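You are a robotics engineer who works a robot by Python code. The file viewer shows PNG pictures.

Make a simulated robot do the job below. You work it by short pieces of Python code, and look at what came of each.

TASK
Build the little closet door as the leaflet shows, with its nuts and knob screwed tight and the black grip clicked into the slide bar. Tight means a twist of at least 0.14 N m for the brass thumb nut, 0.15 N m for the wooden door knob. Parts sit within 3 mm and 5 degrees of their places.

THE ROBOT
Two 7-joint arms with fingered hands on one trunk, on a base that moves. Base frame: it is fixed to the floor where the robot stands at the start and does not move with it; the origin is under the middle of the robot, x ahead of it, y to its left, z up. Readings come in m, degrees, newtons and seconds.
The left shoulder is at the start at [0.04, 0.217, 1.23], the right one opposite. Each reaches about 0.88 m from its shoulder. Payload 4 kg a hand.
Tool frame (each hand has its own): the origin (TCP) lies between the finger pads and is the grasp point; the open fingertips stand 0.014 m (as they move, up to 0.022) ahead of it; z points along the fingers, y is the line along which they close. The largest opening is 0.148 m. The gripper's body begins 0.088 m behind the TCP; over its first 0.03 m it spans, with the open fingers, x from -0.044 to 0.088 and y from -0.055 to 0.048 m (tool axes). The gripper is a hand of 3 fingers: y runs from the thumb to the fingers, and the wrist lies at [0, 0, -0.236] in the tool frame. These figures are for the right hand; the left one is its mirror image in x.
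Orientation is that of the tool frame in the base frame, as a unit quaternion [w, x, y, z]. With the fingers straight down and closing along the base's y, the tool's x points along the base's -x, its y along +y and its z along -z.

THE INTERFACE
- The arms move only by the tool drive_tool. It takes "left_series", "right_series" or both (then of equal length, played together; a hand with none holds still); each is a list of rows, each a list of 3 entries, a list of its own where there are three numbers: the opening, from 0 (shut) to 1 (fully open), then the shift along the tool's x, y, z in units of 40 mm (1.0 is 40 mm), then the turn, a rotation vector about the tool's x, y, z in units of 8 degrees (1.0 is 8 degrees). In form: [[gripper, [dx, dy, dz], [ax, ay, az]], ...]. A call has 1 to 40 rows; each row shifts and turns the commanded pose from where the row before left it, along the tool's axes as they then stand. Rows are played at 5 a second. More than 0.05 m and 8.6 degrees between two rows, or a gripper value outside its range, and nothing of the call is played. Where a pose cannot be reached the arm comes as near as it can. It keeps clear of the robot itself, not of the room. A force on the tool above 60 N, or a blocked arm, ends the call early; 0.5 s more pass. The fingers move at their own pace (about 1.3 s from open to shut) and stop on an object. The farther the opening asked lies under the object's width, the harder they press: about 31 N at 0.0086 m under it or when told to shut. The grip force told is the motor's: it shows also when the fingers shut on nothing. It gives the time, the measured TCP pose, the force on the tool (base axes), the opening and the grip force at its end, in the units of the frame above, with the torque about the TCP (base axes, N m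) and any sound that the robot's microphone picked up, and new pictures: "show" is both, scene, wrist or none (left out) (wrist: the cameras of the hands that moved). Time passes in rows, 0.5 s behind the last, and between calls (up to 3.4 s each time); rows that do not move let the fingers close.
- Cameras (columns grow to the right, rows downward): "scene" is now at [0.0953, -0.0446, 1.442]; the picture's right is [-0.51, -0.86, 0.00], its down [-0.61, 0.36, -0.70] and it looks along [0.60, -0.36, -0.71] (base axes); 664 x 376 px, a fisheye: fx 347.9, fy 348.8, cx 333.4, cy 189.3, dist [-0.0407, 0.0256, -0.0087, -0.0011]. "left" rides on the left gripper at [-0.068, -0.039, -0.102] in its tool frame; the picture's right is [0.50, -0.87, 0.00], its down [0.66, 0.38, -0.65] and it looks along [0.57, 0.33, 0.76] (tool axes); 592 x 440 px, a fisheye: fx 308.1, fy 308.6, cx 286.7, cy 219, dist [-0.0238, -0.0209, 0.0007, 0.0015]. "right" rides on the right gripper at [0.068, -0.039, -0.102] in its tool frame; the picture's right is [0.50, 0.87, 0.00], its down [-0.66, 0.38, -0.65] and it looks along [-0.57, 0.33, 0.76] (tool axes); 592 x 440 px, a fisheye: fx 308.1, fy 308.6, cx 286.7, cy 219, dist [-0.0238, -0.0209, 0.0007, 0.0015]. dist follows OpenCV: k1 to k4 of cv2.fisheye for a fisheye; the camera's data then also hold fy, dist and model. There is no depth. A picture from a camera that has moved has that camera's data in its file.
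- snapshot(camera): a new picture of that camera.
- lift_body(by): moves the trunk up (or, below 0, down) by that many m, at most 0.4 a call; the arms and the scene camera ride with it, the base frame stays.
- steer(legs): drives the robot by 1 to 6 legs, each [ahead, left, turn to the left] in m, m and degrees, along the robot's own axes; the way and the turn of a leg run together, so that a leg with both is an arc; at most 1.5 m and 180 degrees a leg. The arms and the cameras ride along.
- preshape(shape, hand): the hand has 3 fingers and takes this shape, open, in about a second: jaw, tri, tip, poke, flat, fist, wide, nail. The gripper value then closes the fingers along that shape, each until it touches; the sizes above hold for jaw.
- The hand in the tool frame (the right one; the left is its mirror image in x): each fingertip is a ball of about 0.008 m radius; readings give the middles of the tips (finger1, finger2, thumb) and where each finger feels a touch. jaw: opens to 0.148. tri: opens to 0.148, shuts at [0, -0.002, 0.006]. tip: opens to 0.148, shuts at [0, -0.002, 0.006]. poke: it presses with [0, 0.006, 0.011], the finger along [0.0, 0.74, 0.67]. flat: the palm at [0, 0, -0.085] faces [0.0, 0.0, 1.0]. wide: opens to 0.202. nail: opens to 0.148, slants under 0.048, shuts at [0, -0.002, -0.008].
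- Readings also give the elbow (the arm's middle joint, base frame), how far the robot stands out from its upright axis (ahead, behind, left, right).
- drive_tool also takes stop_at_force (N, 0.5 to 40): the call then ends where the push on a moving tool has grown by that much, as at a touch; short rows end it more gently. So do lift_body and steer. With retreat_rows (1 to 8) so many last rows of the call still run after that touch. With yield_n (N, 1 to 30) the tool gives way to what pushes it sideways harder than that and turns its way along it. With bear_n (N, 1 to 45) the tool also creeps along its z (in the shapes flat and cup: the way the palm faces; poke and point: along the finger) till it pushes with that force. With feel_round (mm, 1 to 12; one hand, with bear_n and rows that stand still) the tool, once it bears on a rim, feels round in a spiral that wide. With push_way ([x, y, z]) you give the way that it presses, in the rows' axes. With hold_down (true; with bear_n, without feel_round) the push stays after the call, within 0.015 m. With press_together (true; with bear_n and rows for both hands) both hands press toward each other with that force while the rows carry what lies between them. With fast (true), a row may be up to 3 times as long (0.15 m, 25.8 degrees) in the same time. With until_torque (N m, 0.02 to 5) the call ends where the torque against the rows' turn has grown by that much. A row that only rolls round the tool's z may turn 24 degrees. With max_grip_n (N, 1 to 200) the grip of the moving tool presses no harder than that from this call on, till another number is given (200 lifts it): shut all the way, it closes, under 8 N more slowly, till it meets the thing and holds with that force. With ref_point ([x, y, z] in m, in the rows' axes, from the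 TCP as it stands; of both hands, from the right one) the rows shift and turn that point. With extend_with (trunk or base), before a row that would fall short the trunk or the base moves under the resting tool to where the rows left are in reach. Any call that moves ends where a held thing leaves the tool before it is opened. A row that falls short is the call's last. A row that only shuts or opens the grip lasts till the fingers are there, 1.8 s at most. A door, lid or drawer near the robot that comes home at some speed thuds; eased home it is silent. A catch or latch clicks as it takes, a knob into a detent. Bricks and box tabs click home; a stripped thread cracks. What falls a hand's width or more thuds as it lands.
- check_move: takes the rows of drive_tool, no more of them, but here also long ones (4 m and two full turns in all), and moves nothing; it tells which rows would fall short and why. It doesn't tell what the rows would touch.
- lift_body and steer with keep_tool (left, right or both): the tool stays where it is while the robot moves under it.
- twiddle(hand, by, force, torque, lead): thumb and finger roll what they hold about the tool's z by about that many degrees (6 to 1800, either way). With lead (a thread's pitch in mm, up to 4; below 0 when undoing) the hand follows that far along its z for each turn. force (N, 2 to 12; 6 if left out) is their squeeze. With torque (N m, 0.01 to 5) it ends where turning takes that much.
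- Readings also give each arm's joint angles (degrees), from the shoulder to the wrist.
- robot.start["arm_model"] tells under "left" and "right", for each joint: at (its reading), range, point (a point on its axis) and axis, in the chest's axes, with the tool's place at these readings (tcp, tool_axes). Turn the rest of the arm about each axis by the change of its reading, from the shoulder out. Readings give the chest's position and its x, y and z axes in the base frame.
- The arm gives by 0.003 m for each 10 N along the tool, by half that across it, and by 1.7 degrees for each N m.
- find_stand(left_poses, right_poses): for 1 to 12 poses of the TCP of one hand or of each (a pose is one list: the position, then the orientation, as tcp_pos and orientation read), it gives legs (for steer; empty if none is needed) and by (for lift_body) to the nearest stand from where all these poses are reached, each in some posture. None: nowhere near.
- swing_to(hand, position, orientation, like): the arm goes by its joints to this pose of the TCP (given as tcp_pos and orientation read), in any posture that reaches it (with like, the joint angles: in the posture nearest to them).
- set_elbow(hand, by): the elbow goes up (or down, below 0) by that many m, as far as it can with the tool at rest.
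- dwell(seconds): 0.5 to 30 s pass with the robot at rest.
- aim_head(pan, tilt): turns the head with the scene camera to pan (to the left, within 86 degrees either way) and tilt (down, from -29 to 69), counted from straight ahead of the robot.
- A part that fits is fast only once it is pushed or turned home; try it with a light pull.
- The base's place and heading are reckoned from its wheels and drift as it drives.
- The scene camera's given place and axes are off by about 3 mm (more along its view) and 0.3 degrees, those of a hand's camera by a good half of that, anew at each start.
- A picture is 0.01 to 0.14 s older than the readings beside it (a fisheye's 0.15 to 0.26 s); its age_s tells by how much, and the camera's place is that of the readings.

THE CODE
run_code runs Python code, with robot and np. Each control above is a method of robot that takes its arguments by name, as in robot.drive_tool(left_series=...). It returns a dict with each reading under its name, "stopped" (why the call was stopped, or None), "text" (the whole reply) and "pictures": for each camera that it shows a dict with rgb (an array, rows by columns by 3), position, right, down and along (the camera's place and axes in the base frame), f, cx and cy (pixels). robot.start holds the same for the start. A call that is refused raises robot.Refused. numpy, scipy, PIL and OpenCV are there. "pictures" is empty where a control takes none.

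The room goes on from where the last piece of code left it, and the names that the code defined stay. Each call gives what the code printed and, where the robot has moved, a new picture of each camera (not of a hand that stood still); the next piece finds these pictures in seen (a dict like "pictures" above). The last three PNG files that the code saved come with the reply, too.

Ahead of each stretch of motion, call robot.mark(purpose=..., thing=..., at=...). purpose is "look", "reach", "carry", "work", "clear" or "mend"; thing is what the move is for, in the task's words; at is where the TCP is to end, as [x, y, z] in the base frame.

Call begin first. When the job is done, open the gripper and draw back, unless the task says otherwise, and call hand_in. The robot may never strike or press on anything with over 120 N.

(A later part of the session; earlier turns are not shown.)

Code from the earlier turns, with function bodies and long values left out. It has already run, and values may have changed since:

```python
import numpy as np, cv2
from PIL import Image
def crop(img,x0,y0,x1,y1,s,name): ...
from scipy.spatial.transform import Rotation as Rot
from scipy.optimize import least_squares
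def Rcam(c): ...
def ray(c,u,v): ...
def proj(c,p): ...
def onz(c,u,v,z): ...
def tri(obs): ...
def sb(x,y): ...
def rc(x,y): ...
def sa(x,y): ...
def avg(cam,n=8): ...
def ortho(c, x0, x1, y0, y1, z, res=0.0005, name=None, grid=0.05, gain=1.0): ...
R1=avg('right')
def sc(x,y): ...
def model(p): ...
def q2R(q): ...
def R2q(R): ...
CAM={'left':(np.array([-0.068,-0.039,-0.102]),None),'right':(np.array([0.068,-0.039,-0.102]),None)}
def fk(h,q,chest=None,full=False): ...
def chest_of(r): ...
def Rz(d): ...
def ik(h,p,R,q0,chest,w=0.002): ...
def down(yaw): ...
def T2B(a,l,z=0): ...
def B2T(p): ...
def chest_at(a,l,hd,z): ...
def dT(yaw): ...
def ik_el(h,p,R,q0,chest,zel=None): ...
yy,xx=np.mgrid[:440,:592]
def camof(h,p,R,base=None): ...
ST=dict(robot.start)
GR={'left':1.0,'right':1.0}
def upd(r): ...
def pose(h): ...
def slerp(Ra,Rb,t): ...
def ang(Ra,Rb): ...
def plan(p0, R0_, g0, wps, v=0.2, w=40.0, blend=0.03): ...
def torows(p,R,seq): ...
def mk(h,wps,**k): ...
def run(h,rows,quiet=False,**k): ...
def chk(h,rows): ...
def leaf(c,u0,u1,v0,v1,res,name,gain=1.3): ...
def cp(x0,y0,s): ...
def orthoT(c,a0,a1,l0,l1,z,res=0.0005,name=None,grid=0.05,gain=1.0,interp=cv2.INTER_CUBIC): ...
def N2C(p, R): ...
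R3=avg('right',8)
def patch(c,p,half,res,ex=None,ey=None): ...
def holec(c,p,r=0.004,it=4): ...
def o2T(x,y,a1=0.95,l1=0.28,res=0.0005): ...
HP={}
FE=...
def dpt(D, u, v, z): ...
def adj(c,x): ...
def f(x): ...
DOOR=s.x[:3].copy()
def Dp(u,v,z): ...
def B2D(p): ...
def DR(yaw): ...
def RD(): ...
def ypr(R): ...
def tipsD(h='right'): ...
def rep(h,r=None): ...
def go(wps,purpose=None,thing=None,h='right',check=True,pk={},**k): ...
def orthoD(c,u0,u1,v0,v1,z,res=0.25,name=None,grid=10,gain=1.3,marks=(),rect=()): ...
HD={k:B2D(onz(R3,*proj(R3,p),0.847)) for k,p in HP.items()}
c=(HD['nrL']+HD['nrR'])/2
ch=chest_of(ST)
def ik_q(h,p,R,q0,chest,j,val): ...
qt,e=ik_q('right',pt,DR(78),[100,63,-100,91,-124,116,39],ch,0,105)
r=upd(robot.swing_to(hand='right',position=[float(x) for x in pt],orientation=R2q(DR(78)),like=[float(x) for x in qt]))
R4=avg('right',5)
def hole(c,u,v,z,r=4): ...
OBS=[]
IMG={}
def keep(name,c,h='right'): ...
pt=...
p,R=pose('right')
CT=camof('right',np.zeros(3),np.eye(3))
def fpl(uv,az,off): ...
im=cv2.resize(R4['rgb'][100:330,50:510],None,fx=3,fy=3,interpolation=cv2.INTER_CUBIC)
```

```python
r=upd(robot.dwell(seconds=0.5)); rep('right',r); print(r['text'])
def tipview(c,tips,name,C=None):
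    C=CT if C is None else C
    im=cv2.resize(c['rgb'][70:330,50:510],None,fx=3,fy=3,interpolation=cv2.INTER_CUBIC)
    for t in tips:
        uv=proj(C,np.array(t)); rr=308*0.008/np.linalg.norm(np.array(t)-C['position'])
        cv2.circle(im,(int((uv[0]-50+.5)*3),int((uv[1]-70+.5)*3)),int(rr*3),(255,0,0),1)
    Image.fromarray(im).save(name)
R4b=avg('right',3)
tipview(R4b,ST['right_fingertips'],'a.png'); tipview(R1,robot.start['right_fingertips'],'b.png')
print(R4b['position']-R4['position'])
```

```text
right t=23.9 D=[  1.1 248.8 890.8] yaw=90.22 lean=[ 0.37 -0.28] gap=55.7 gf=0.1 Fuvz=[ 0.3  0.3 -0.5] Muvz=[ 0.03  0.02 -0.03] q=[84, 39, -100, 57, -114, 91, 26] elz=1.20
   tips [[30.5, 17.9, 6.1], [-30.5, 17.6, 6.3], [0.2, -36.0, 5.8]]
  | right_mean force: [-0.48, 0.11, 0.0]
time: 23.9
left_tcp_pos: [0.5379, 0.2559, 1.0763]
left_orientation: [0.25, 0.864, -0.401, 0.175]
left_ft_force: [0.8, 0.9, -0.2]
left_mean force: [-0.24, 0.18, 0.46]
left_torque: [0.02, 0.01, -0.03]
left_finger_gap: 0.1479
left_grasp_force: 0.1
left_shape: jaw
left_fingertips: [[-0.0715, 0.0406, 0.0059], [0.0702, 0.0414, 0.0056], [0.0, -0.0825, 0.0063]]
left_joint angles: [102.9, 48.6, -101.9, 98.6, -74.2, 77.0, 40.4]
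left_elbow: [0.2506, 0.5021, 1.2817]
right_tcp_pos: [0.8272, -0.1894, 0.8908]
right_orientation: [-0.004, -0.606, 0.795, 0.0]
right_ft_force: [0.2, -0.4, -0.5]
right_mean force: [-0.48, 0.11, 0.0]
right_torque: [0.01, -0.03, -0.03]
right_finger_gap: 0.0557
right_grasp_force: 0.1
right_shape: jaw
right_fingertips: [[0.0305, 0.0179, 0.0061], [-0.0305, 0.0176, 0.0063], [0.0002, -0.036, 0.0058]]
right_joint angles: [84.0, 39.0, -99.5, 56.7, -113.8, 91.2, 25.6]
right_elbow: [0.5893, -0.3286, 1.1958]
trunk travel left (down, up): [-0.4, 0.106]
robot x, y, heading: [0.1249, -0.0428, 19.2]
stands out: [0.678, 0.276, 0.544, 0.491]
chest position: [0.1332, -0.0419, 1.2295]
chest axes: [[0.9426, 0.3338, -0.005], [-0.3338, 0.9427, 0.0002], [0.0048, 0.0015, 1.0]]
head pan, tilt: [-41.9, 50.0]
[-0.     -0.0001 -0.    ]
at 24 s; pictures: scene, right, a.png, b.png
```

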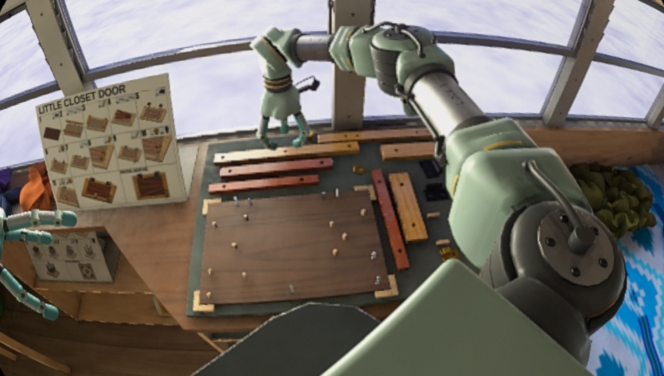

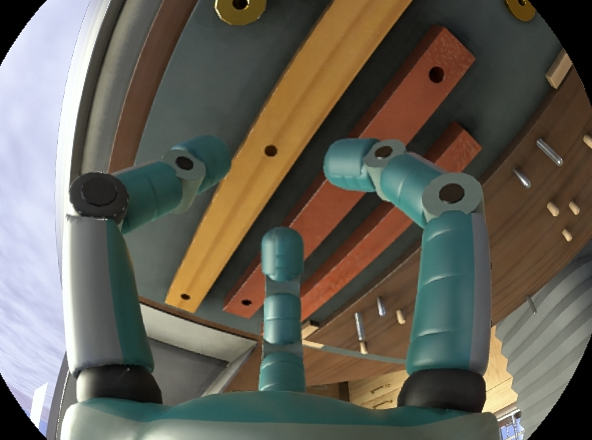

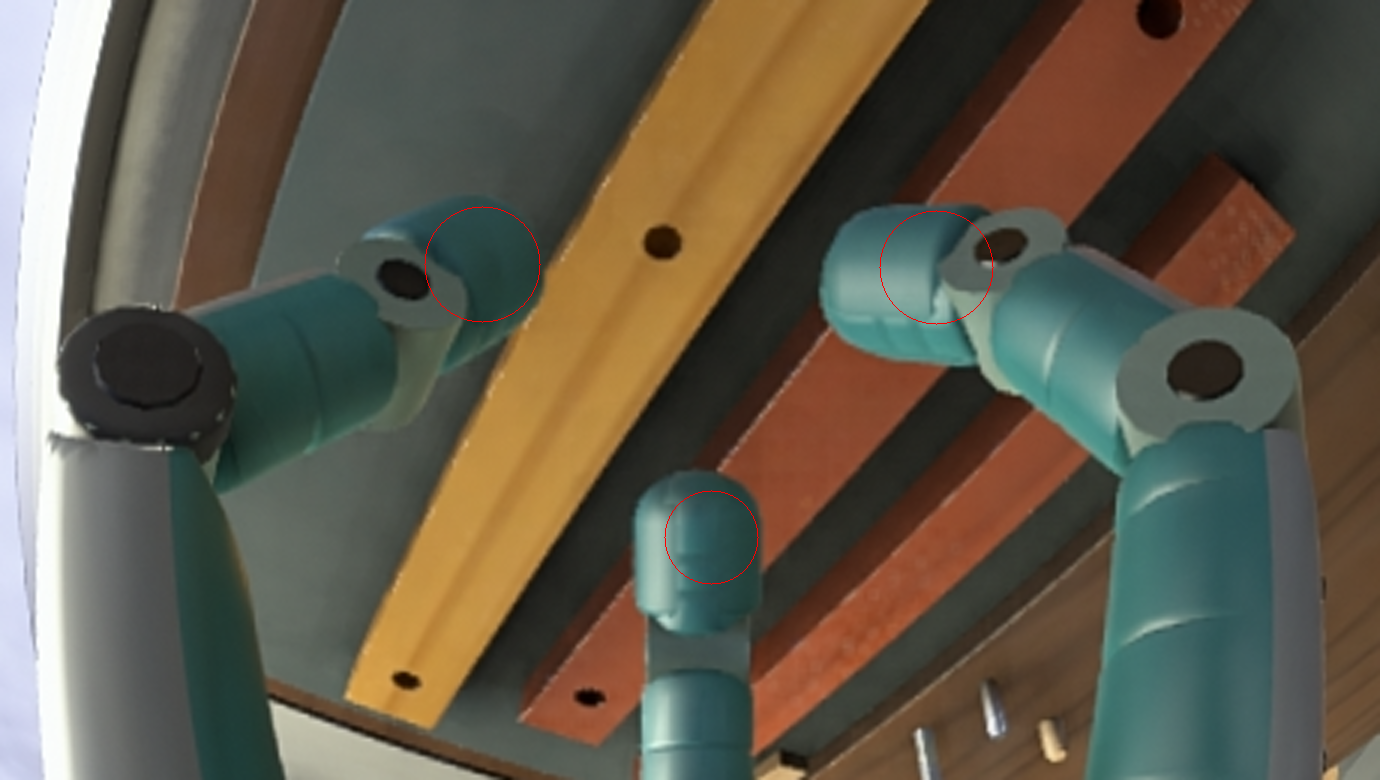

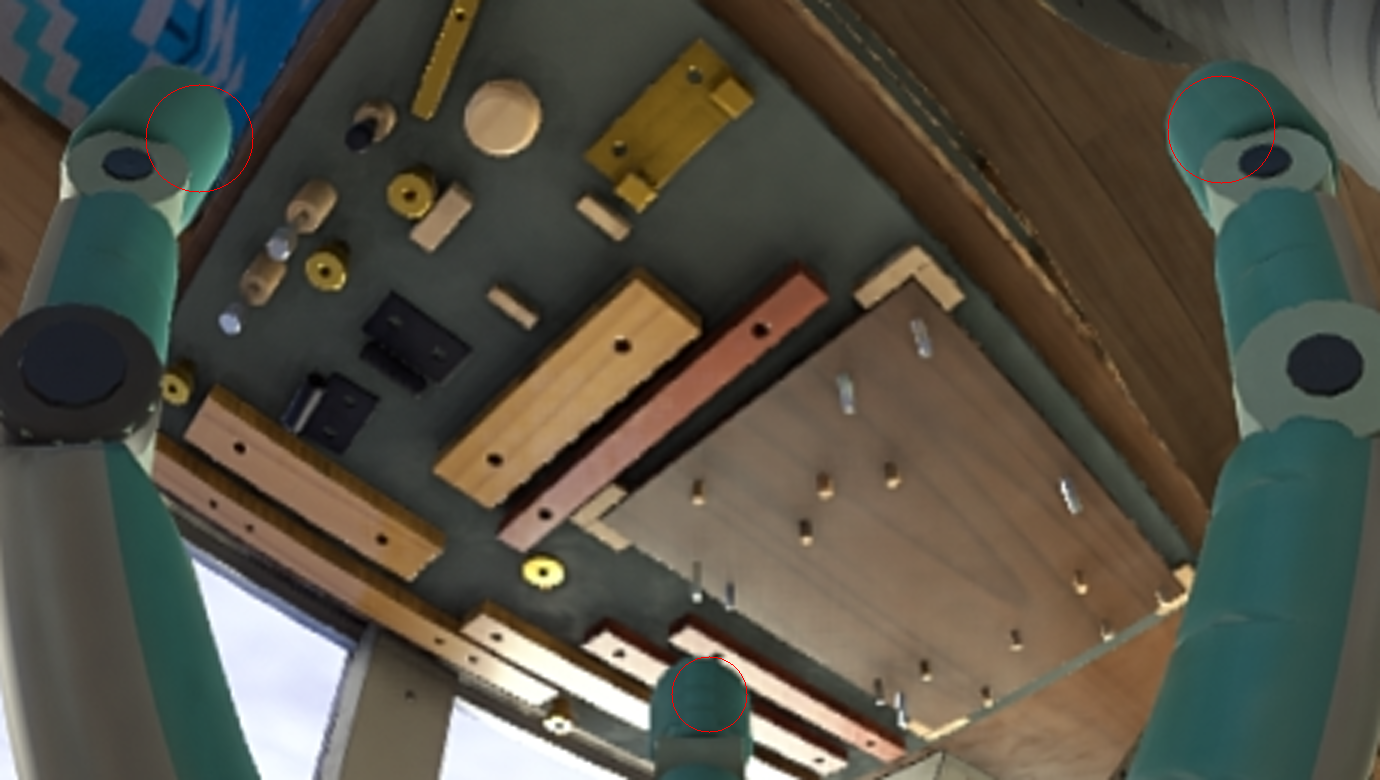

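```python
_plan0=plan
def plan(p0,R0_,g0,wps,v=0.2,w=40.,blend=0.03,still=1):
    # grip: piecewise constant, taken from the start of the stretch that names it
    gs=[];g=g0;w2=[]
    for i,x in enumerate(wps):
        g=x.get('g',g); gs.append(g); y=dict(x); y['g']=(i+1)*1e-4; w2.append(y)
    seq=_plan0(p0,R0_,0.,w2,v,w,blend); out=[]
    for p,R,t in seq: out.append((p,R,gs[int(np.clip(np.ceil(t/1e-4-0.02)-1,0,len(gs)-1))]))
    return out+[out[-1]]*still
def grip(g,h='right',n=1,**k): return run(h,[[g,[0,0,0],[0,0,0]]]*n,**k)
keep('R4',R4b)
for k in ['nrL','nrM','bmL','bmR']:
    p,uv,d=hole(R4b,*HD[k]); OBS.append(('R4',k,uv)); print(k,p.round(1))
go([dict(p=Dp(-1,249,847.5),R=DR(90))],'reach','front rail',pk=dict(v=0.04,still=0),stop_at_force=4)
```

```text
nrL [-161.   256.4  847. ]
nrM [ -2.7 256.2 847. ]
bmL [-138.1  207.5  847. ]
bmR [ 82.5 207.1 847. ]
right t=26.5 D=[ -2.3 249.2 847. ] yaw=89.74 lean=[-0.04  0.32] gap=56.5 gf=0.1 Fuvz=[ 0.3 -0.4 -0.5] Muvz=[-0.    0.01  0.01] q=[79, 37, -98, 52, -113, 86, 26] elz=1.17
   tips [[30.5, 17.9, 6.1], [-30.5, 17.6, 6.3], [0.4, -36.6, 5.7]]
at 27 s; pictures: scene, right
```

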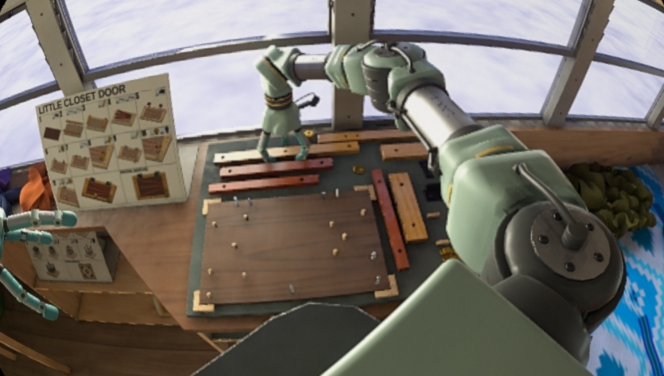

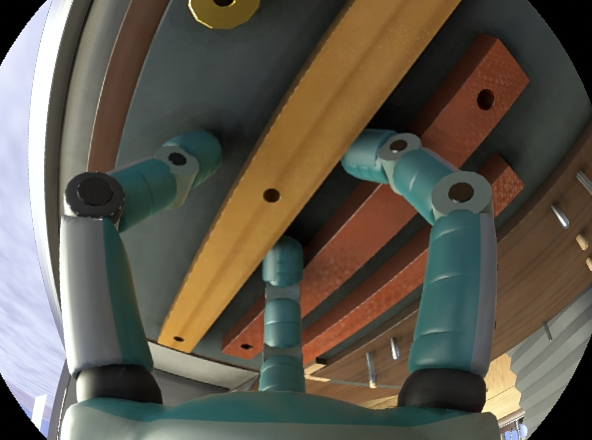

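```python
R5=keep('R5',avg('right',4))
for k in ['nrL','nrM','bmL','bmR']:
    p,uv,d=hole(R5,*(HD[k]-[3,0,0])); OBS.append(('R5',k,uv)); print(k,p.round(1))
def camtool(c,pR):
    p,R=pR; return (R.T@(c['position']-p)*1000).round(2), np.degrees(Rot.from_matrix(R.T@Rcam(c)@CAM['right'][1].T).as_rotvec()).round(2)
for k,(c_,pR) in IMG.items(): print(k,camtool(c_,pR))
p,R=fk('right',ST['right_joint angles'],chest_of(ST)); print('fk',B2D(p),ypr(R))
robot.mark(purpose='reach',thing='front rail',at=[float(x) for x in pose('right')[0]])
r=grip(0.0,n=2,max_grip_n=25); print(r['text'])
R6=keep('R6',avg('right',4))
for k in ['nrL','nrM','bmL','bmR']:
    p,uv,d=hole(R6,*(HD[k]-[3,0,0])); print(k,p.round(1))
```

```text
nrL [-158.5  257.1  847. ]
nrM [ -1.3 256.8 847. ]
bmL [-135.9  208.4  847. ]
bmR [ 83.7 207.6 847. ]
R4 (array([  68.37,  -38.75, -102.66]), array([ 0.1 , -0.1 , -0.03]))
R5 (array([  69.51,  -39.98, -102.73]), array([-0.13,  0.15, -0.08]))
fk [ -1.5374 245.9011 850.5862] (np.float64(89.78), array([0.018 , 0.5342]))
right t=28.2 D=[ -2.3 249.6 846.9] yaw=89.74 lean=[-0.02  0.16] gap=33.1 gf=24.9 Fuvz=[-0.6  0.6  0.2] Muvz=[-0.03  0.03  0.01] q=[79, 37, -98, 52, -113, 86, 26] elz=1.17
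   tips [[5.8, 10.2, -0.8], [-4.8, 11.0, -0.2], [-0.7, -28.4, 5.4]]
  | right_mean force: [-0.16, 0.08, 0.07]
  | right_touch: [[0.0038, 0.007, 0.0039], [-0.004, 0.0068, 0.0031], [0.0002, -0.0246, 0.0051]]
time: 28.2
left_tcp_pos: [0.538, 0.2558, 1.0763]
left_orientation: [0.25, 0.864, -0.401, 0.175]
left_ft_force: [0.4, 0.4, -0.9]
left_mean force: [0.0, -0.19, -0.06]
left_torque: [0.0, 0.0, 0.0]
left_finger_gap: 0.1479
left_grasp_force: 0.1
left_shape: jaw
left_fingertips: [[-0.0715, 0.0406, 0.0059], [0.0702, 0.0414, 0.0056], [0.0, -0.0825, 0.0063]]
left_joint angles: [102.9, 48.6, -101.9, 98.6, -74.2, 77.0, 40.4]
left_elbow: [0.2506, 0.5021, 1.2817]
right_tcp_pos: [0.8289, -0.1863, 0.8469]
right_orientation: [0.001, -0.603, 0.798, -0.001]
right_ft_force: [0.7, 0.4, 0.2]
right_mean force: [-0.16, 0.08, 0.07]
right_torque: [0.04, 0.02, 0.01]
right_finger_gap: 0.0331
right_grasp_force: 24.9
right_shape: jaw
right_fingertips: [[0.0058, 0.0102, -0.0008], [-0.0048, 0.011, -0.0002], [-0.0007, -0.0284, 0.0054]]
right_touch: [[0.0038, 0.007, 0.0039], [-0.004, 0.0068, 0.0031], [0.0002, -0.0246, 0.0051]]
right_joint angles: [79.0, 36.8, -98.2, 52.3, -113.3, 86.2, 26.2]
right_elbow: [0.5889, -0.3148, 1.1683]
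right joints allow a turn about the tool's z of: [150.0, -200.0]
trunk travel left (down, up): [-0.4, 0.106]
robot x, y, heading: [0.1249, -0.0428, 19.2]
stands out: [0.676, 0.276, 0.544, 0.478]
chest position: [0.1333, -0.0418, 1.2295]
chest axes: [[0.9427, 0.3337, -0.0051], [-0.3337, 0.9427, 0.0002], [0.0049, 0.0015, 1.0]]
head pan, tilt: [-41.9, 50.0]
nrL [-159.8  262.9  847. ]
nrM [ -1.3 261.2 847. ]
bmL [-136.2  208.2  847. ]
bmR [ 83.3 207.5 847. ]
at 28 s; pictures: scene, right
```

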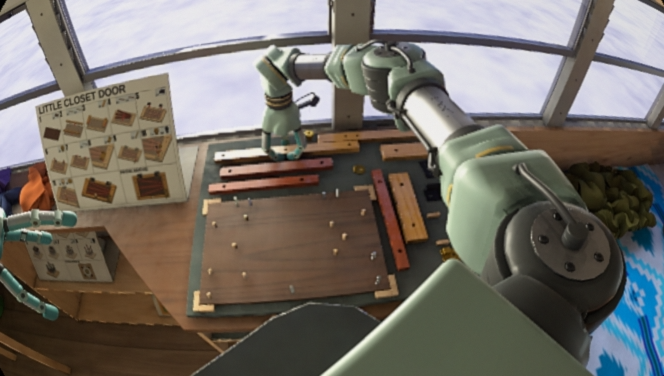

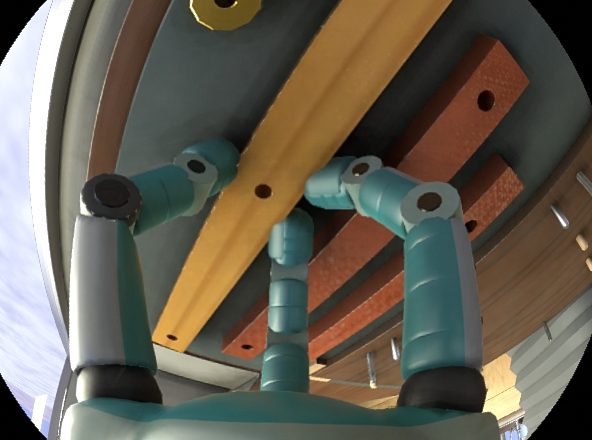

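```python
robot.mark(purpose='mend',thing='front rail',at=[float(x) for x in pose('right')[0]])
r=grip(0.26,n=3,max_grip_n=200)
R7=keep('R7',avg('right',4))
for k,g in [('nrL',(-160,262)),('nrM',(-1,260))]:
    p,uv,d=hole(R7,*g,847); print(k,p.round(1))
print(tipsD())
```

```text
right t=29.8 D=[ -2.4 249.6 847.2] yaw=89.74 lean=[-0.02  0.16] gap=39.1 gf=0.0 Fuvz=[ 0.   0.  -0.6] Muvz=[-0.01 -0.    0.02] q=[79, 37, -98, 52, -113, 86, 26] elz=1.17
   tips [[7.0, 12.3, -0.7], [-7.3, 11.4, -0.2], [-0.5, -31.8, 6.1]]
  | right_mean force: [-0.13, -0.1, -0.54]
  | right_touch: [[0.0075, 0.0073, 0.0008], [-0.006, 0.0057, 0.0004], [0.0, -0.0244, 0.0058]]
nrL [-157.8  261.1  847. ]
nrM [ -0.6 262.1 847. ]
[[  4.5334 237.287  847.8628]
 [ -9.7625 238.2537 847.3709]
 [ -2.7676 281.4397 841.1893]]
at 30 s; pictures: scene, right
```

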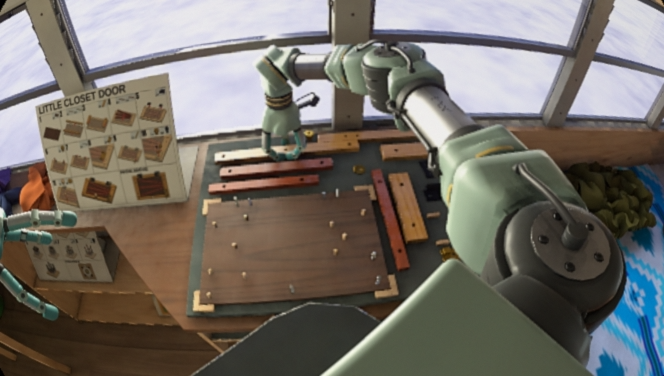

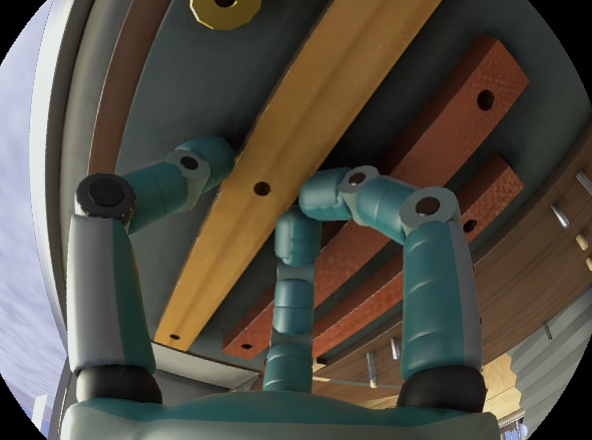

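```python
robot.mark(purpose='mend',thing='front rail',at=[float(x) for x in Dp(-2,251.5,845.5)])
r=grip(0.39,n=2)
p,R=pose('right')
go([dict(p=p+RD()@np.array([0,0.002,-0.0015]))],pk=dict(v=0.01,still=0),stop_at_force=4)
r=grip(0.27,n=2)
```

```text
right t=30.8 D=[ -2.4 249.6 847.3] yaw=89.74 lean=[-0.02  0.16] gap=58.5 gf=0.0 Fuvz=[0.2 0.3 1.3] Muvz=[0.   0.   0.01] q=[79, 37, -98, 52, -113, 86, 26] elz=1.17
   tips [[32.5, 19.5, 6.0], [-31.7, 18.4, 5.5], [1.2, -36.6, 6.9]]
  | right_mean force: [-0.18, -0.23, 0.08]
right t=31.7 D=[ -1.7 250.2 847.5] yaw=89.74 lean=[-0.02  0.16] gap=58.0 gf=0.1 Fuvz=[-0.  -0.3  2.2] Muvz=[-0.08  0.01 -0.04] q=[79, 36, -98, 51, -113, 86, 26] elz=1.17
   tips [[32.5, 19.5, 6.0], [-32.1, 18.0, 6.5], [1.2, -36.6, 6.9]]
  | right_touch: [[0.0314, 0.0186, 0.0152], [-0.0311, 0.0189, 0.0154], -]
right t=33.4 D=[ -1.5 250.7 846.6] yaw=89.74 lean=[-0.04  0.32] gap=38.8 gf=2.3 Fuvz=[-0.5 -0.   1.5] Muvz=[ 0.06  0.02 -0.02] q=[79, 37, -98, 52, -113, 86, 26] elz=1.17
   tips [[21.0, 12.7, 5.5], [-20.6, 13.5, 4.2], [-0.3, -28.8, 6.8]]
  | right_mean force: [-0.22, -0.11, 1.79]
  | right_touch: [[0.0203, 0.0064, 0.005], [-0.0217, 0.0075, 0.0052], [-0.0004, -0.0228, 0.0063]]
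at 33 s; pictures: scene
```

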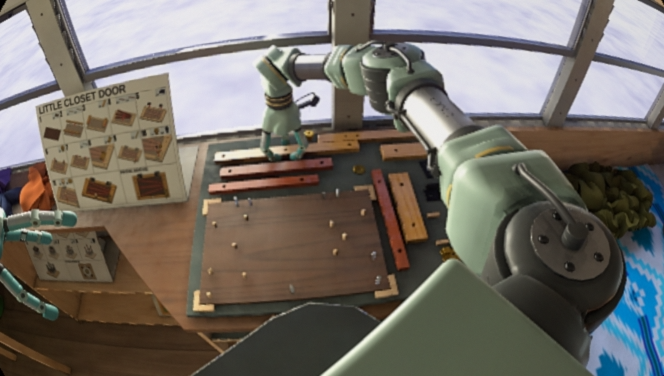

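```python
r=grip(0.24,n=2)
R7=keep('R7',avg('right',4))
for k,g in [('nrL',(-160,262)),('nrM',(-1,260))]:
    p,uv,d=hole(R7,*g,847); print(k,p.round(1))
print(tipsD())
```

```text
right t=34.6 D=[ -1.5 250.8 846.4] yaw=89.74 lean=[-0.04  0.32] gap=38.1 gf=7.1 Fuvz=[ 0.4 -0.9  1.1] Muvz=[ 0.02 -0.01 -0.01] q=[79, 37, -98, 52, -113, 86, 26] elz=1.17
   tips [[13.6, 13.5, 3.3], [-14.2, 13.6, 2.9], [-0.3, -28.8, 6.8]]
  | right_mean force: [-0.45, -0.01, 1.08]
  | right_touch: [[0.0135, 0.0067, 0.003], [-0.0136, 0.0073, 0.0027], [0.0, -0.0233, 0.0067]]
nrL [-161.8  262.8  847. ]
nrM [ -2.2 260.8 847. ]
[[ 12.0391 237.2668 843.0138]
 [-15.7607 237.2915 843.4349]
 [ -1.67   279.6488 839.7617]]
at 35 s; pictures: scene
```

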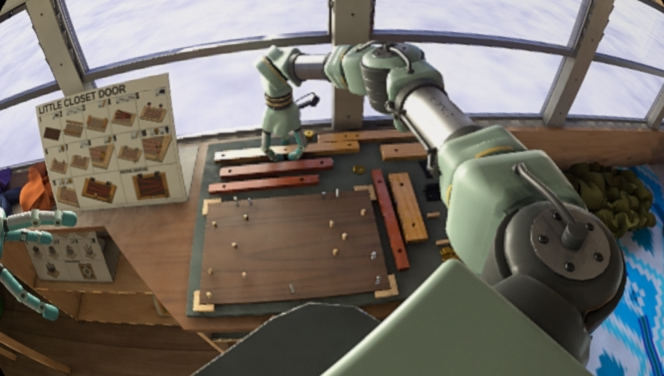

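```python
CMD={h:pose(h) for h in ('left','right')}
def mk(h,wps,**k):
    p,R=CMD[h]; return torows(p,R,plan(p,R,GR[h],wps,**k))
def run(h,rows,quiet=False,**k):
    r=None
    for i in range(0,len(rows),40):
        part=rows[i:i+40]
        r=upd(robot.drive_tool(**{h+'_series':part},**k)); GR[h]=part[-1][0]
        p,R=CMD[h]
        for g,d,w in part:
            p=p+R@np.array(d)*0.04; R=R@Rot.from_rotvec(np.radians(np.array(w)*8)).as_matrix()
        pm,Rm=pose(h)
        if r['stopped'] or any(x in k for x in('bear_n','yield_n')) or np.linalg.norm(pm-p)>0.005 or ang(R,Rm)>1.5:
            CMD[h]=(pm,Rm if ang(R,Rm)>0.5 else slerp(R,Rm,0.3))
        elif np.linalg.norm(p-CMD[h][0])>0.02: CMD[h]=(p+0.4*(pm-p),slerp(R,Rm,0.4))
        else: CMD[h]=(p,R)
        if r['stopped']: break
    if not quiet: rep(h,r)
    return r
def cD(h='right'): return B2D(CMD[h][0])
def off(du,dv,dz,h='right'): return CMD[h][0]+RD()@np.array([du,dv,dz])/1000
go([dict(p=off(0,0,62),v=0.1),dict(p=Dp(0.7,-115,908),R=DR(90.5)),dict(p=Dp(0.7,-115,888),v=0.08)],'carry','front rail',pk=dict(v=0.22,blend=0.02,still=2))
R8=keep('R8',avg('right',5)); S8=avg('scene',5); L8=avg('left',5)
```

```text
right t=37.2 D=[ -1.2  25.  905.7] yaw=90.15 lean=[0.21 0.27] gap=35.0 gf=0.0 Fuvz=[0.3 0.2 0.6] Muvz=[-0.05 -0.   -0.02] q=[83, 51, -98, 117, -130, 96, 74] elz=1.20
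   tips [[21.9, 12.9, 5.6], [-21.0, 13.4, 5.7], [0.0, -26.2, 5.5]]
  STOPPED: stopped in row 11 (right hand): the held thing left the tool; the commanded pose is now the measured one
  | stopped in row 11 (right hand): the held thing left the tool; the commanded pose is now the measured one
at 37 s; pictures: scene, right
```

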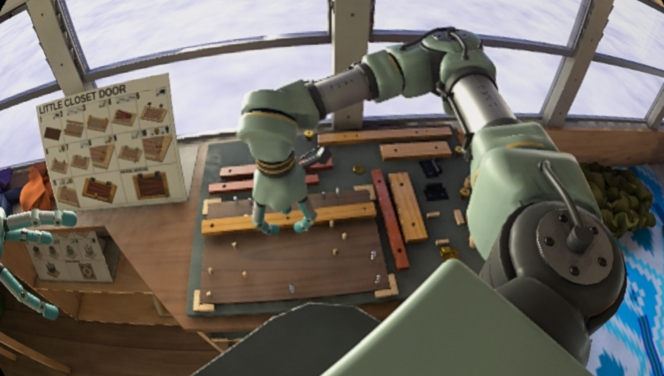

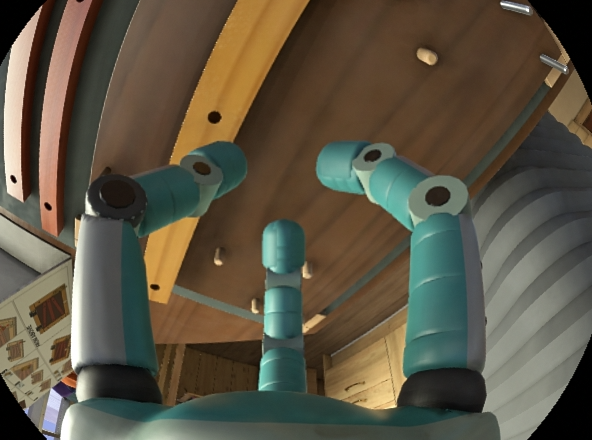

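```python
orthoD(R8,-200,200,-130,180,866,0.3,'a.png',20)
orthoD(S8,-220,420,-140,330,860,0.5,'b.png',20)
crop(L8['rgb'],170,25,450,235,5,'c.png')
```

```text
at 37 s; pictures: a.png, b.png, c.png
```

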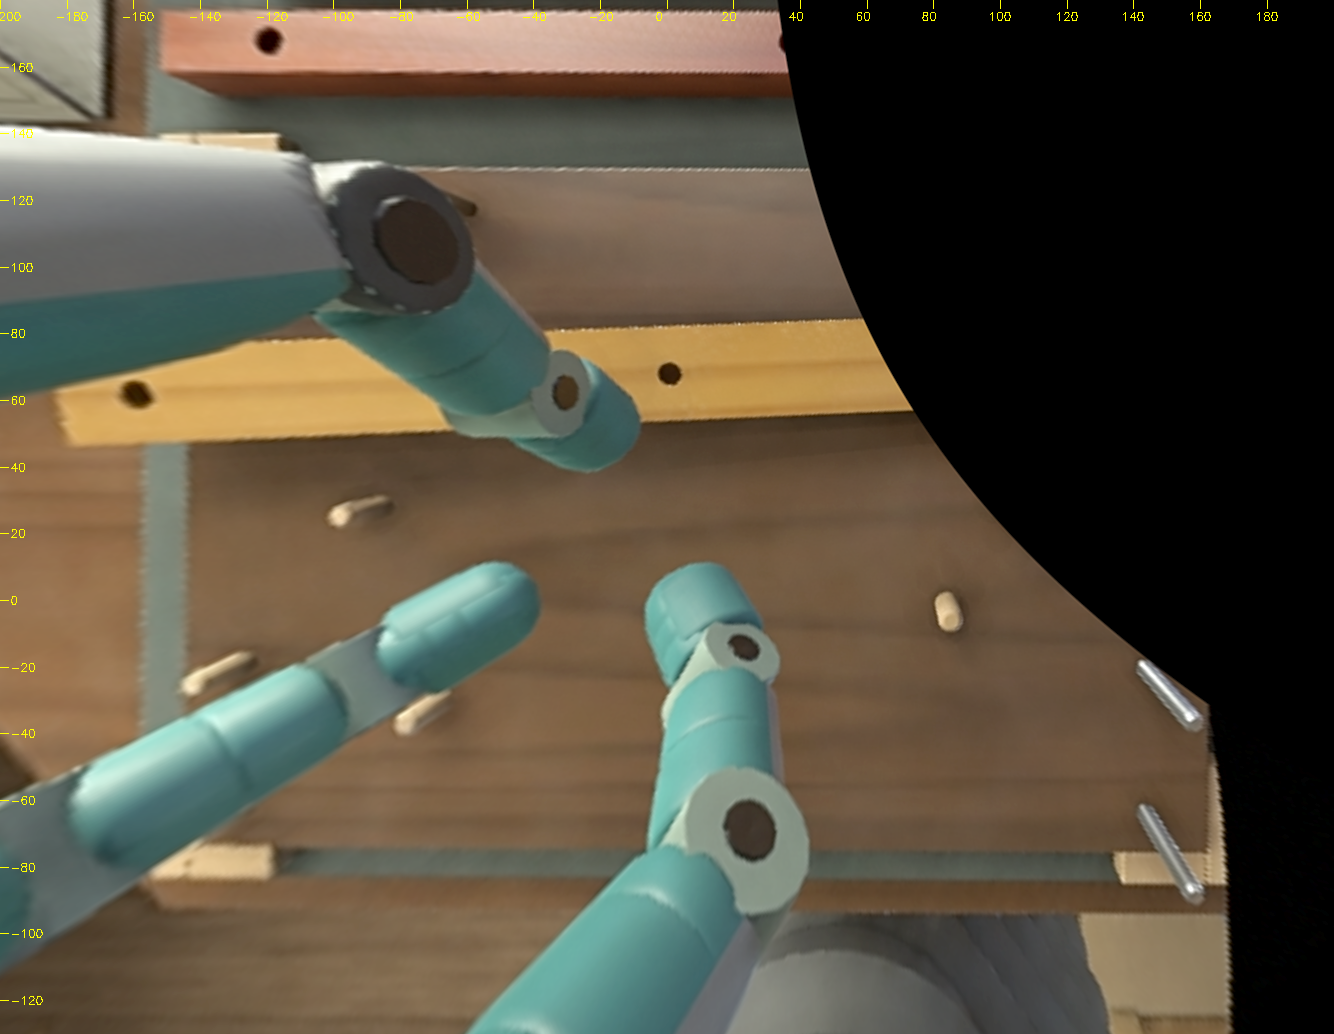

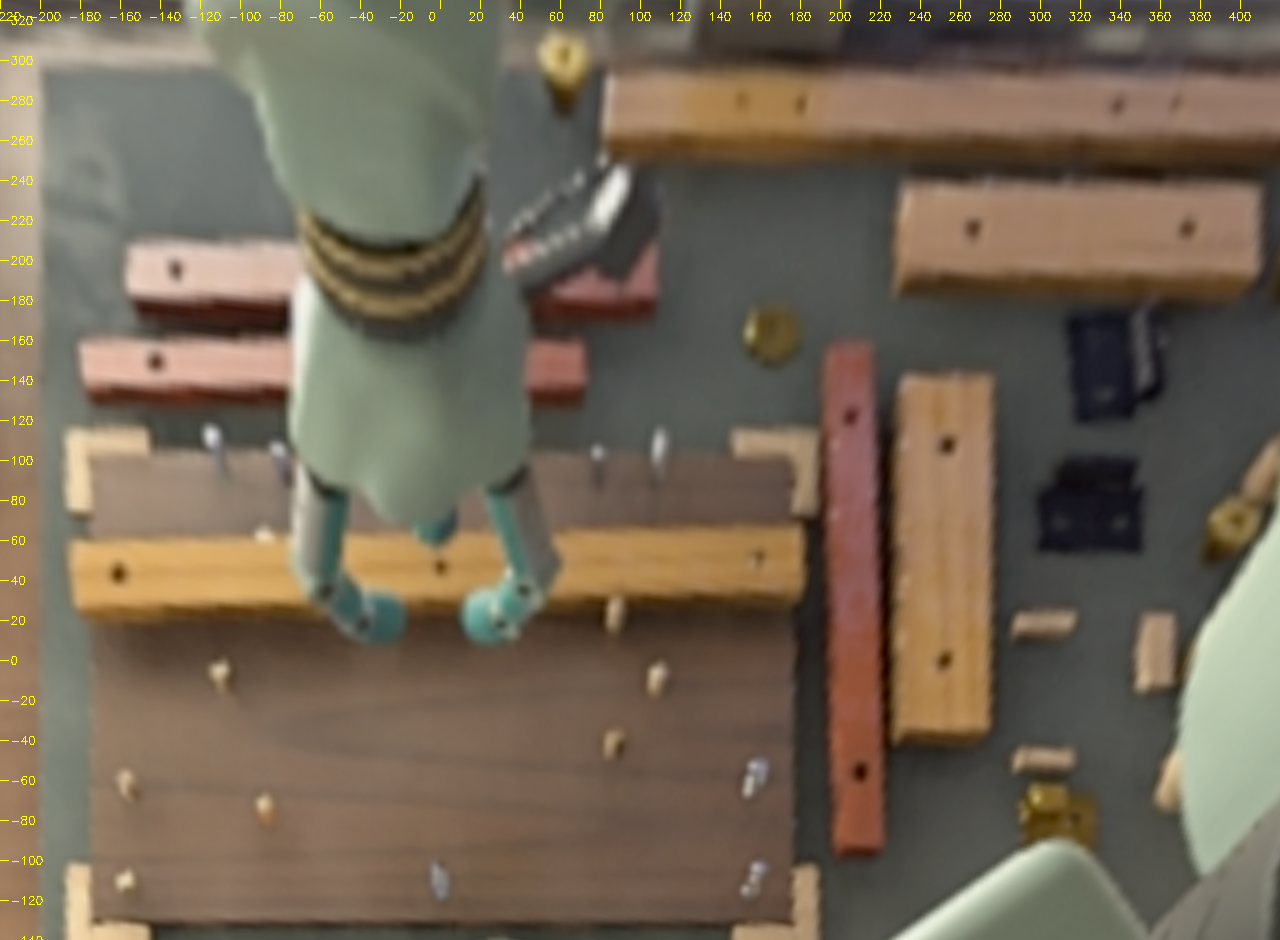

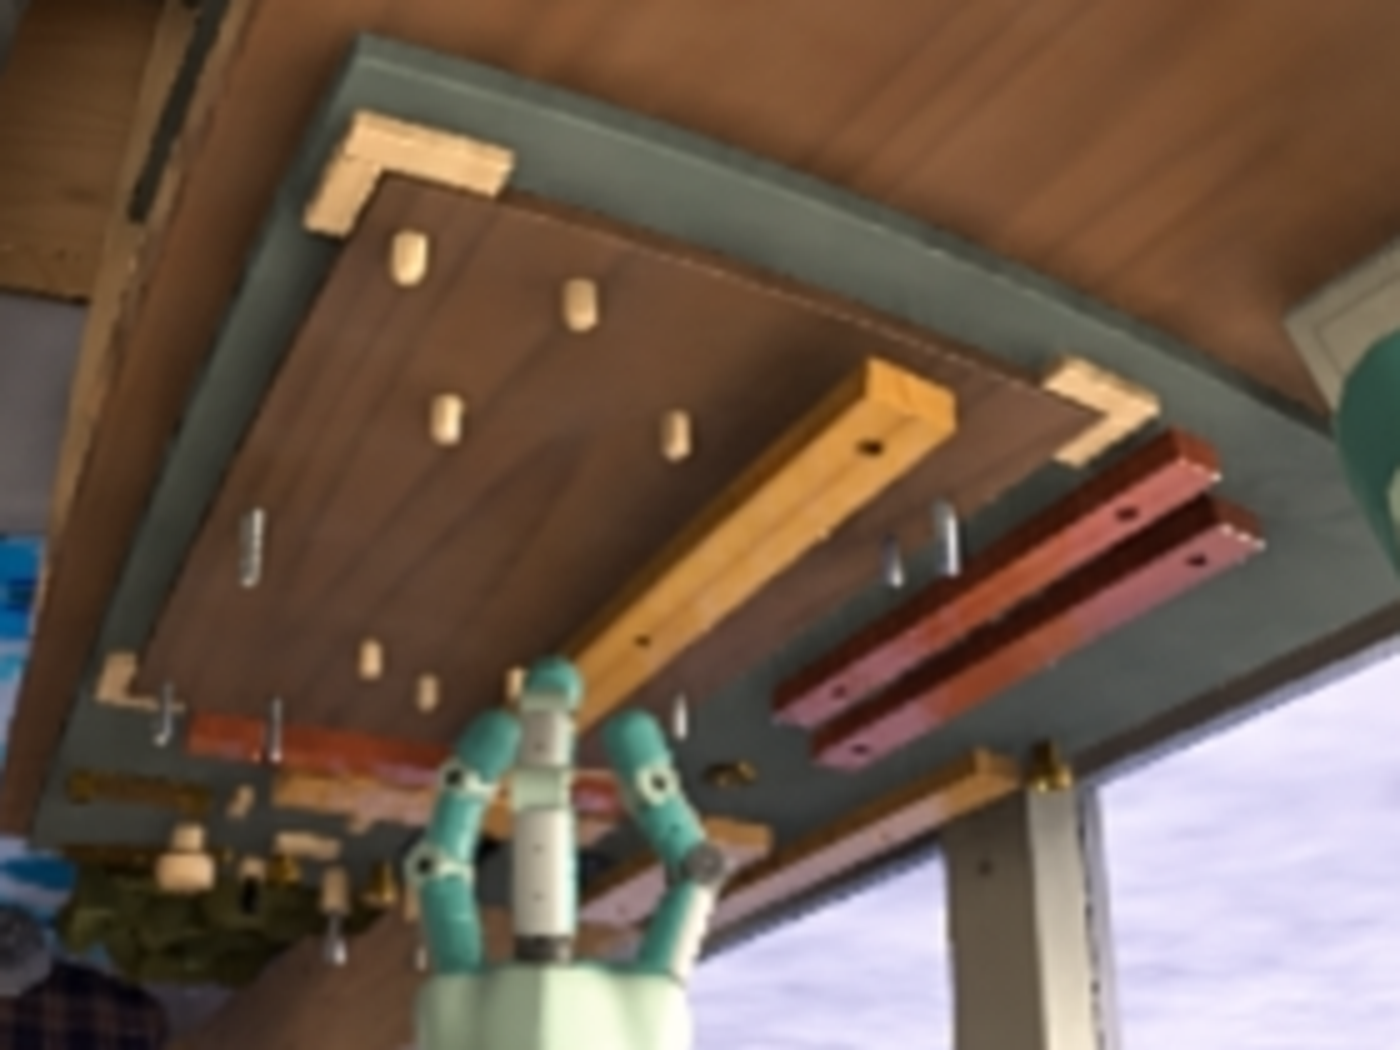

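```python
r=upd(robot.dwell(seconds=0.5)); rep('right',r); CMD['right']=pose('right')
R8=keep('R8',avg('right',5)); S8=avg('scene',5); L8=avg('left',5)
from scipy.ndimage import map_coordinates, gaussian_filter
def seg(a,b,step=4): return ('s',np.array(a,float),np.array(b,float),step)
def circ(c,r,n=(0,0,1),N=20,arc=(0,360)): return ('c',np.array(c,float),r,np.array(n,float),N,arc)
def cyl(a,b,r,step=2): return ('y',np.array(a,float),np.array(b,float),r,step)
def XR(x): return Rot.from_euler('ZYX',[x[5],x[4],x[3]],degrees=True).as_matrix()
def W(x,P_): return (np.asarray(P_)@XR(x).T+x[:3])/1000@RD().T+[DOOR[0],DOOR[1],0]
def samples(model,x,c):
    eye=XR(x).T@(B2D(c['position'])-x[:3]); Ps=[];Ts=[];Id=[]
    for j,m in enumerate(model):
        if m[0]=='s':
            L=np.linalg.norm(m[2]-m[1]); n=max(2,int(L/m[3])); t=(np.arange(n)+.5)/n
            p=m[1]+t[:,None]*(m[2]-m[1]); tt=np.tile((m[2]-m[1])/L,(n,1))
        elif m[0]=='c':
            n=m[3]; e1=np.array([1.,0,0]) if abs(n[0])<.9 else np.array([0,1.,0]); e1=e1-n*(e1@n); e1/=np.linalg.norm(e1); e2=np.cross(n,e1)
            a=np.radians(m[5][0]+(np.arange(m[4])+.5)/m[4]*(m[5][1]-m[5][0]))[:,None]
            p=m[1]+m[2]*(np.cos(a)*e1+np.sin(a)*e2); tt=-np.sin(a)*e1+np.cos(a)*e2
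        else:
            L=np.linalg.norm(m[2]-m[1]); ax=(m[2]-m[1])/L; n=max(2,int(L/m[4])); t=(np.arange(n)+.5)/n
            s=np.cross(ax,eye-m[1]); s/=np.linalg.norm(s); cc=m[1]+t[:,None]*(m[2]-m[1])
            p=np.r_[cc+s*m[3],cc-s*m[3]]; tt=np.tile(ax,(2*n,1))
        Ps.append(p);Ts.append(tt);Id+= [j]*len(p)
    return np.concatenate(Ps),np.concatenate(Ts),np.array(Id)
def handmask(c):
    if 'mask' not in c:
        a=cv2.GaussianBlur(c['rgb'],(0,0),1.0).astype(float); r_,g_,b_=a[...,0],a[...,1],a[...,2]
        m=((g_>1.45*r_+4)&(b_>1.3*r_+4)&(g_>25)).astype(np.uint8)
        m=cv2.morphologyEx(m,cv2.MORPH_OPEN,np.ones((3,3))); m=cv2.dilate(m,np.ones((7,7)))
        if a.shape[1]==592: m[np.hypot(xx-287,yy-219)>322]=1; m[372:]=1
        c['mask']=m
    return c['mask']
def edges(c,uv,nn,rng):
    if 'f32' not in c: c['f32']=[gaussian_filter(np.sqrt(c['rgb'][...,k].astype(float)+4)*16,0.5) for k in range(3)]
    s=np.arange(-rng-1,rng+1.01,0.25); q=uv[:,None,:]+s[None,:,None]*nn[:,None,:]
    I=np.stack([map_coordinates(f_,[q[...,1],q[...,0]],order=1,mode='nearest') for f_ in c['f32']],-1)
    G_=np.linalg.norm(I[:,6:]-I[:,:-6],axis=-1)/1.5; ss=s[3:-3]
    Gw=G_*np.exp(-(ss/(rng*1.2))**2/2); k=np.clip(Gw.argmax(1),0,len(ss)-1); g=G_[np.arange(len(k)),k]
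    w=np.clip(G_-0.6*g[:,None],0,None)*(np.abs(ss[None]-ss[k][:,None])<1.3)
    return (w*ss).sum(1)/(w.sum(1)+1e-9),g*((k>0)&(k<len(ss)-1))
def fit(views,model,x0,sig,rngs=(6,4,2.5,1.5,1.5),thr=6,name=None,s=3,verbose=True,xp=None,occl=None,roi=None):
    if isinstance(views,dict): views=[views]
    x=np.array(x0,float); xp=x.copy() if xp is None else np.array(xp,float); sig=np.array(sig,float)
    for rng in rngs:
        data=[]
        for c in views:
            Pm,Tm,Id=samples(model,x,c); uv=proj(c,W(x,Pm)); t=proj(c,W(x,Pm+0.3*Tm))-uv; t/=np.linalg.norm(t,axis=1)[:,None]; nn=np.c_[-t[:,1],t[:,0]]
            Hh,Ww=c['rgb'].shape[:2]; ok=(uv[:,0]>3)&(uv[:,0]<Ww-4)&(uv[:,1]>3)&(uv[:,1]<Hh-4)
            ui=np.clip(uv.round().astype(int),0,[Ww-1,Hh-1]); ok&=handmask(c)[ui[:,1],ui[:,0]]==0
            if occl is not None: ok&=occl[ui[:,1],ui[:,0]]==0
            d,g=edges(c,uv,nn,rng); ok&=g>thr
            data.append((c,Pm[ok],uv[ok]+d[ok,None]*nn[ok],nn[ok],np.clip(g[ok]/20,0.3,1),Id[ok]))
        def res(x,wt=None):
            return np.concatenate([((proj(c,W(x,Pm))-e)*nn).sum(1)*w for c,Pm,e,nn,w,_ in data])
        for it in range(3):
            r0=res(x); wt=1/np.sqrt(1+(r0/(rng/4))**2)
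            so=least_squares(lambda y:np.r_[res(y)*wt/0.6,(y-xp)/sig],x); x=so.x
    r0=res(x); sd=np.sqrt(np.diag(np.linalg.inv(so.jac.T@so.jac)))
    if verbose: print('fit',x.round(2),'sd',sd.round(2),'n',len(r0),'med',np.median(np.abs(r0)).round(2))
    if name: overlay(views[0],[(model,x)],name,s,data[0][2],roi)
    return x
def overlay(c,mx,name,s=3,pts=None,roi=None,gain=1.3):
    uvs=[proj(c,W(np.array(x,float),samples(m,np.array(x,float),c)[0])) for m,x in mx]; al=np.concatenate(uvs); Hh,Ww=c['rgb'].shape[:2]
    if roi is None:
        al=al[(al[:,0]>0)&(al[:,0]<Ww)&(al[:,1]>0)&(al[:,1]<Hh)]
        x0,y0=np.maximum(al.min(0)-20,0).astype(int); x1,y1=np.minimum(al.max(0)+20,[Ww,Hh]).astype(int)
    else: x0,y0,x1,y1=roi
    s=s or 3; s=min(max(s,1200/max(x1-x0,y1-y0)),12)
    im=cv2.resize(c['rgb'][y0:y1,x0:x1],None,fx=s,fy=s,interpolation=cv2.INTER_CUBIC); im=np.ascontiguousarray((255*(im/255.)**(1/gain)).astype(np.uint8))
    for uv,col in zip(uvs,[(0,255,0),(0,160,255),(255,0,255),(255,255,0)]*3):
        for a in uv: cv2.circle(im,tuple((((a-[x0,y0]+.5)*s-.5)*16).astype(int).tolist()),22,col,-1,cv2.LINE_AA,4)
    if pts is not None:
        for a in pts: cv2.circle(im,tuple((((a-[x0,y0]+.5)*s-.5)*16).astype(int).tolist()),12,(255,0,0),-1,cv2.LINE_AA,4)
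    Image.fromarray(im).save(name)
def board(L,Wd,holes):
    a,b=L/2,Wd/2
    return [seg((-a,b,0),(a,b,0)),seg((-a,-b,0),(a,-b,0)),seg((-a,-b,0),(-a,b,0),2),seg((a,-b,0),(a,b,0),2)]+[circ((u,0,0),r) for u,r in holes]
M_NR=board(360,30,[(-157.5,4.3),(0,3.4),(157.5,4.3)])
PH={'d':(12,4),'s':(28,3),'k':(27,3),'p':(19,2.5)}
def doormodel(keys=None,edges_='NFLR',zmin=1):
    m=[cyl((u,v,zmin),(u,v,PH[t][0]-2),PH[t][1]) for k,(u,v,t) in FE.items() if keys is None or k in keys]
    E={'N':seg((-148,-120,0),(148,-120,0)),'F':seg((-148,120,0),(148,120,0)),'L':seg((-180,-88,0),(-180,88,0)),'R':seg((180,-88,0),(180,88,0))}
    return m+[E[k] for k in edges_]
xd=fit(R8,doormodel([k for k in FE if k not in('dLF','dRF','d1L')]),[0,0,838.5,0,0,0],[3,3,2,.3,.3,.5],name='a.png')
xr=fit([R8,S8],M_NR,[0,42,864,0,0,1.5],[9,9,6,3,3,3],rngs=(10,8,6,4,2.5,1.5),name='b.png')
crop(L8['rgb'],200,60,400,200,6,'c.png')
```

```text
right t=37.8 D=[ -0.4  25.1 907.3] yaw=90.22 lean=[-0.04  0.32] gap=35.8 gf=0.1 Fuvz=[ 0.2 -0.2  0.1] Muvz=[0.01 0.   0.02] q=[84, 51, -98, 117, -129, 96, 73] elz=1.20
   tips [[21.9, 12.9, 5.6], [-21.0, 13.4, 5.7], [0.0, -26.2, 5.5]]
  | right_mean force: [0.0, -0.05, 0.05]
fit [ -3.33   1.55 842.02   0.11  -0.01   0.01] sd [0.14 0.1  0.16 0.11 0.06 0.05] n 210 med 0.09
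fit [ -4.75  46.94 858.54   7.69   1.8    2.54] sd [0.15 0.05 0.16 0.65 0.08 0.03] n 383 med 0.19
at 38 s; pictures: scene, a.png, b.png, c.png
```

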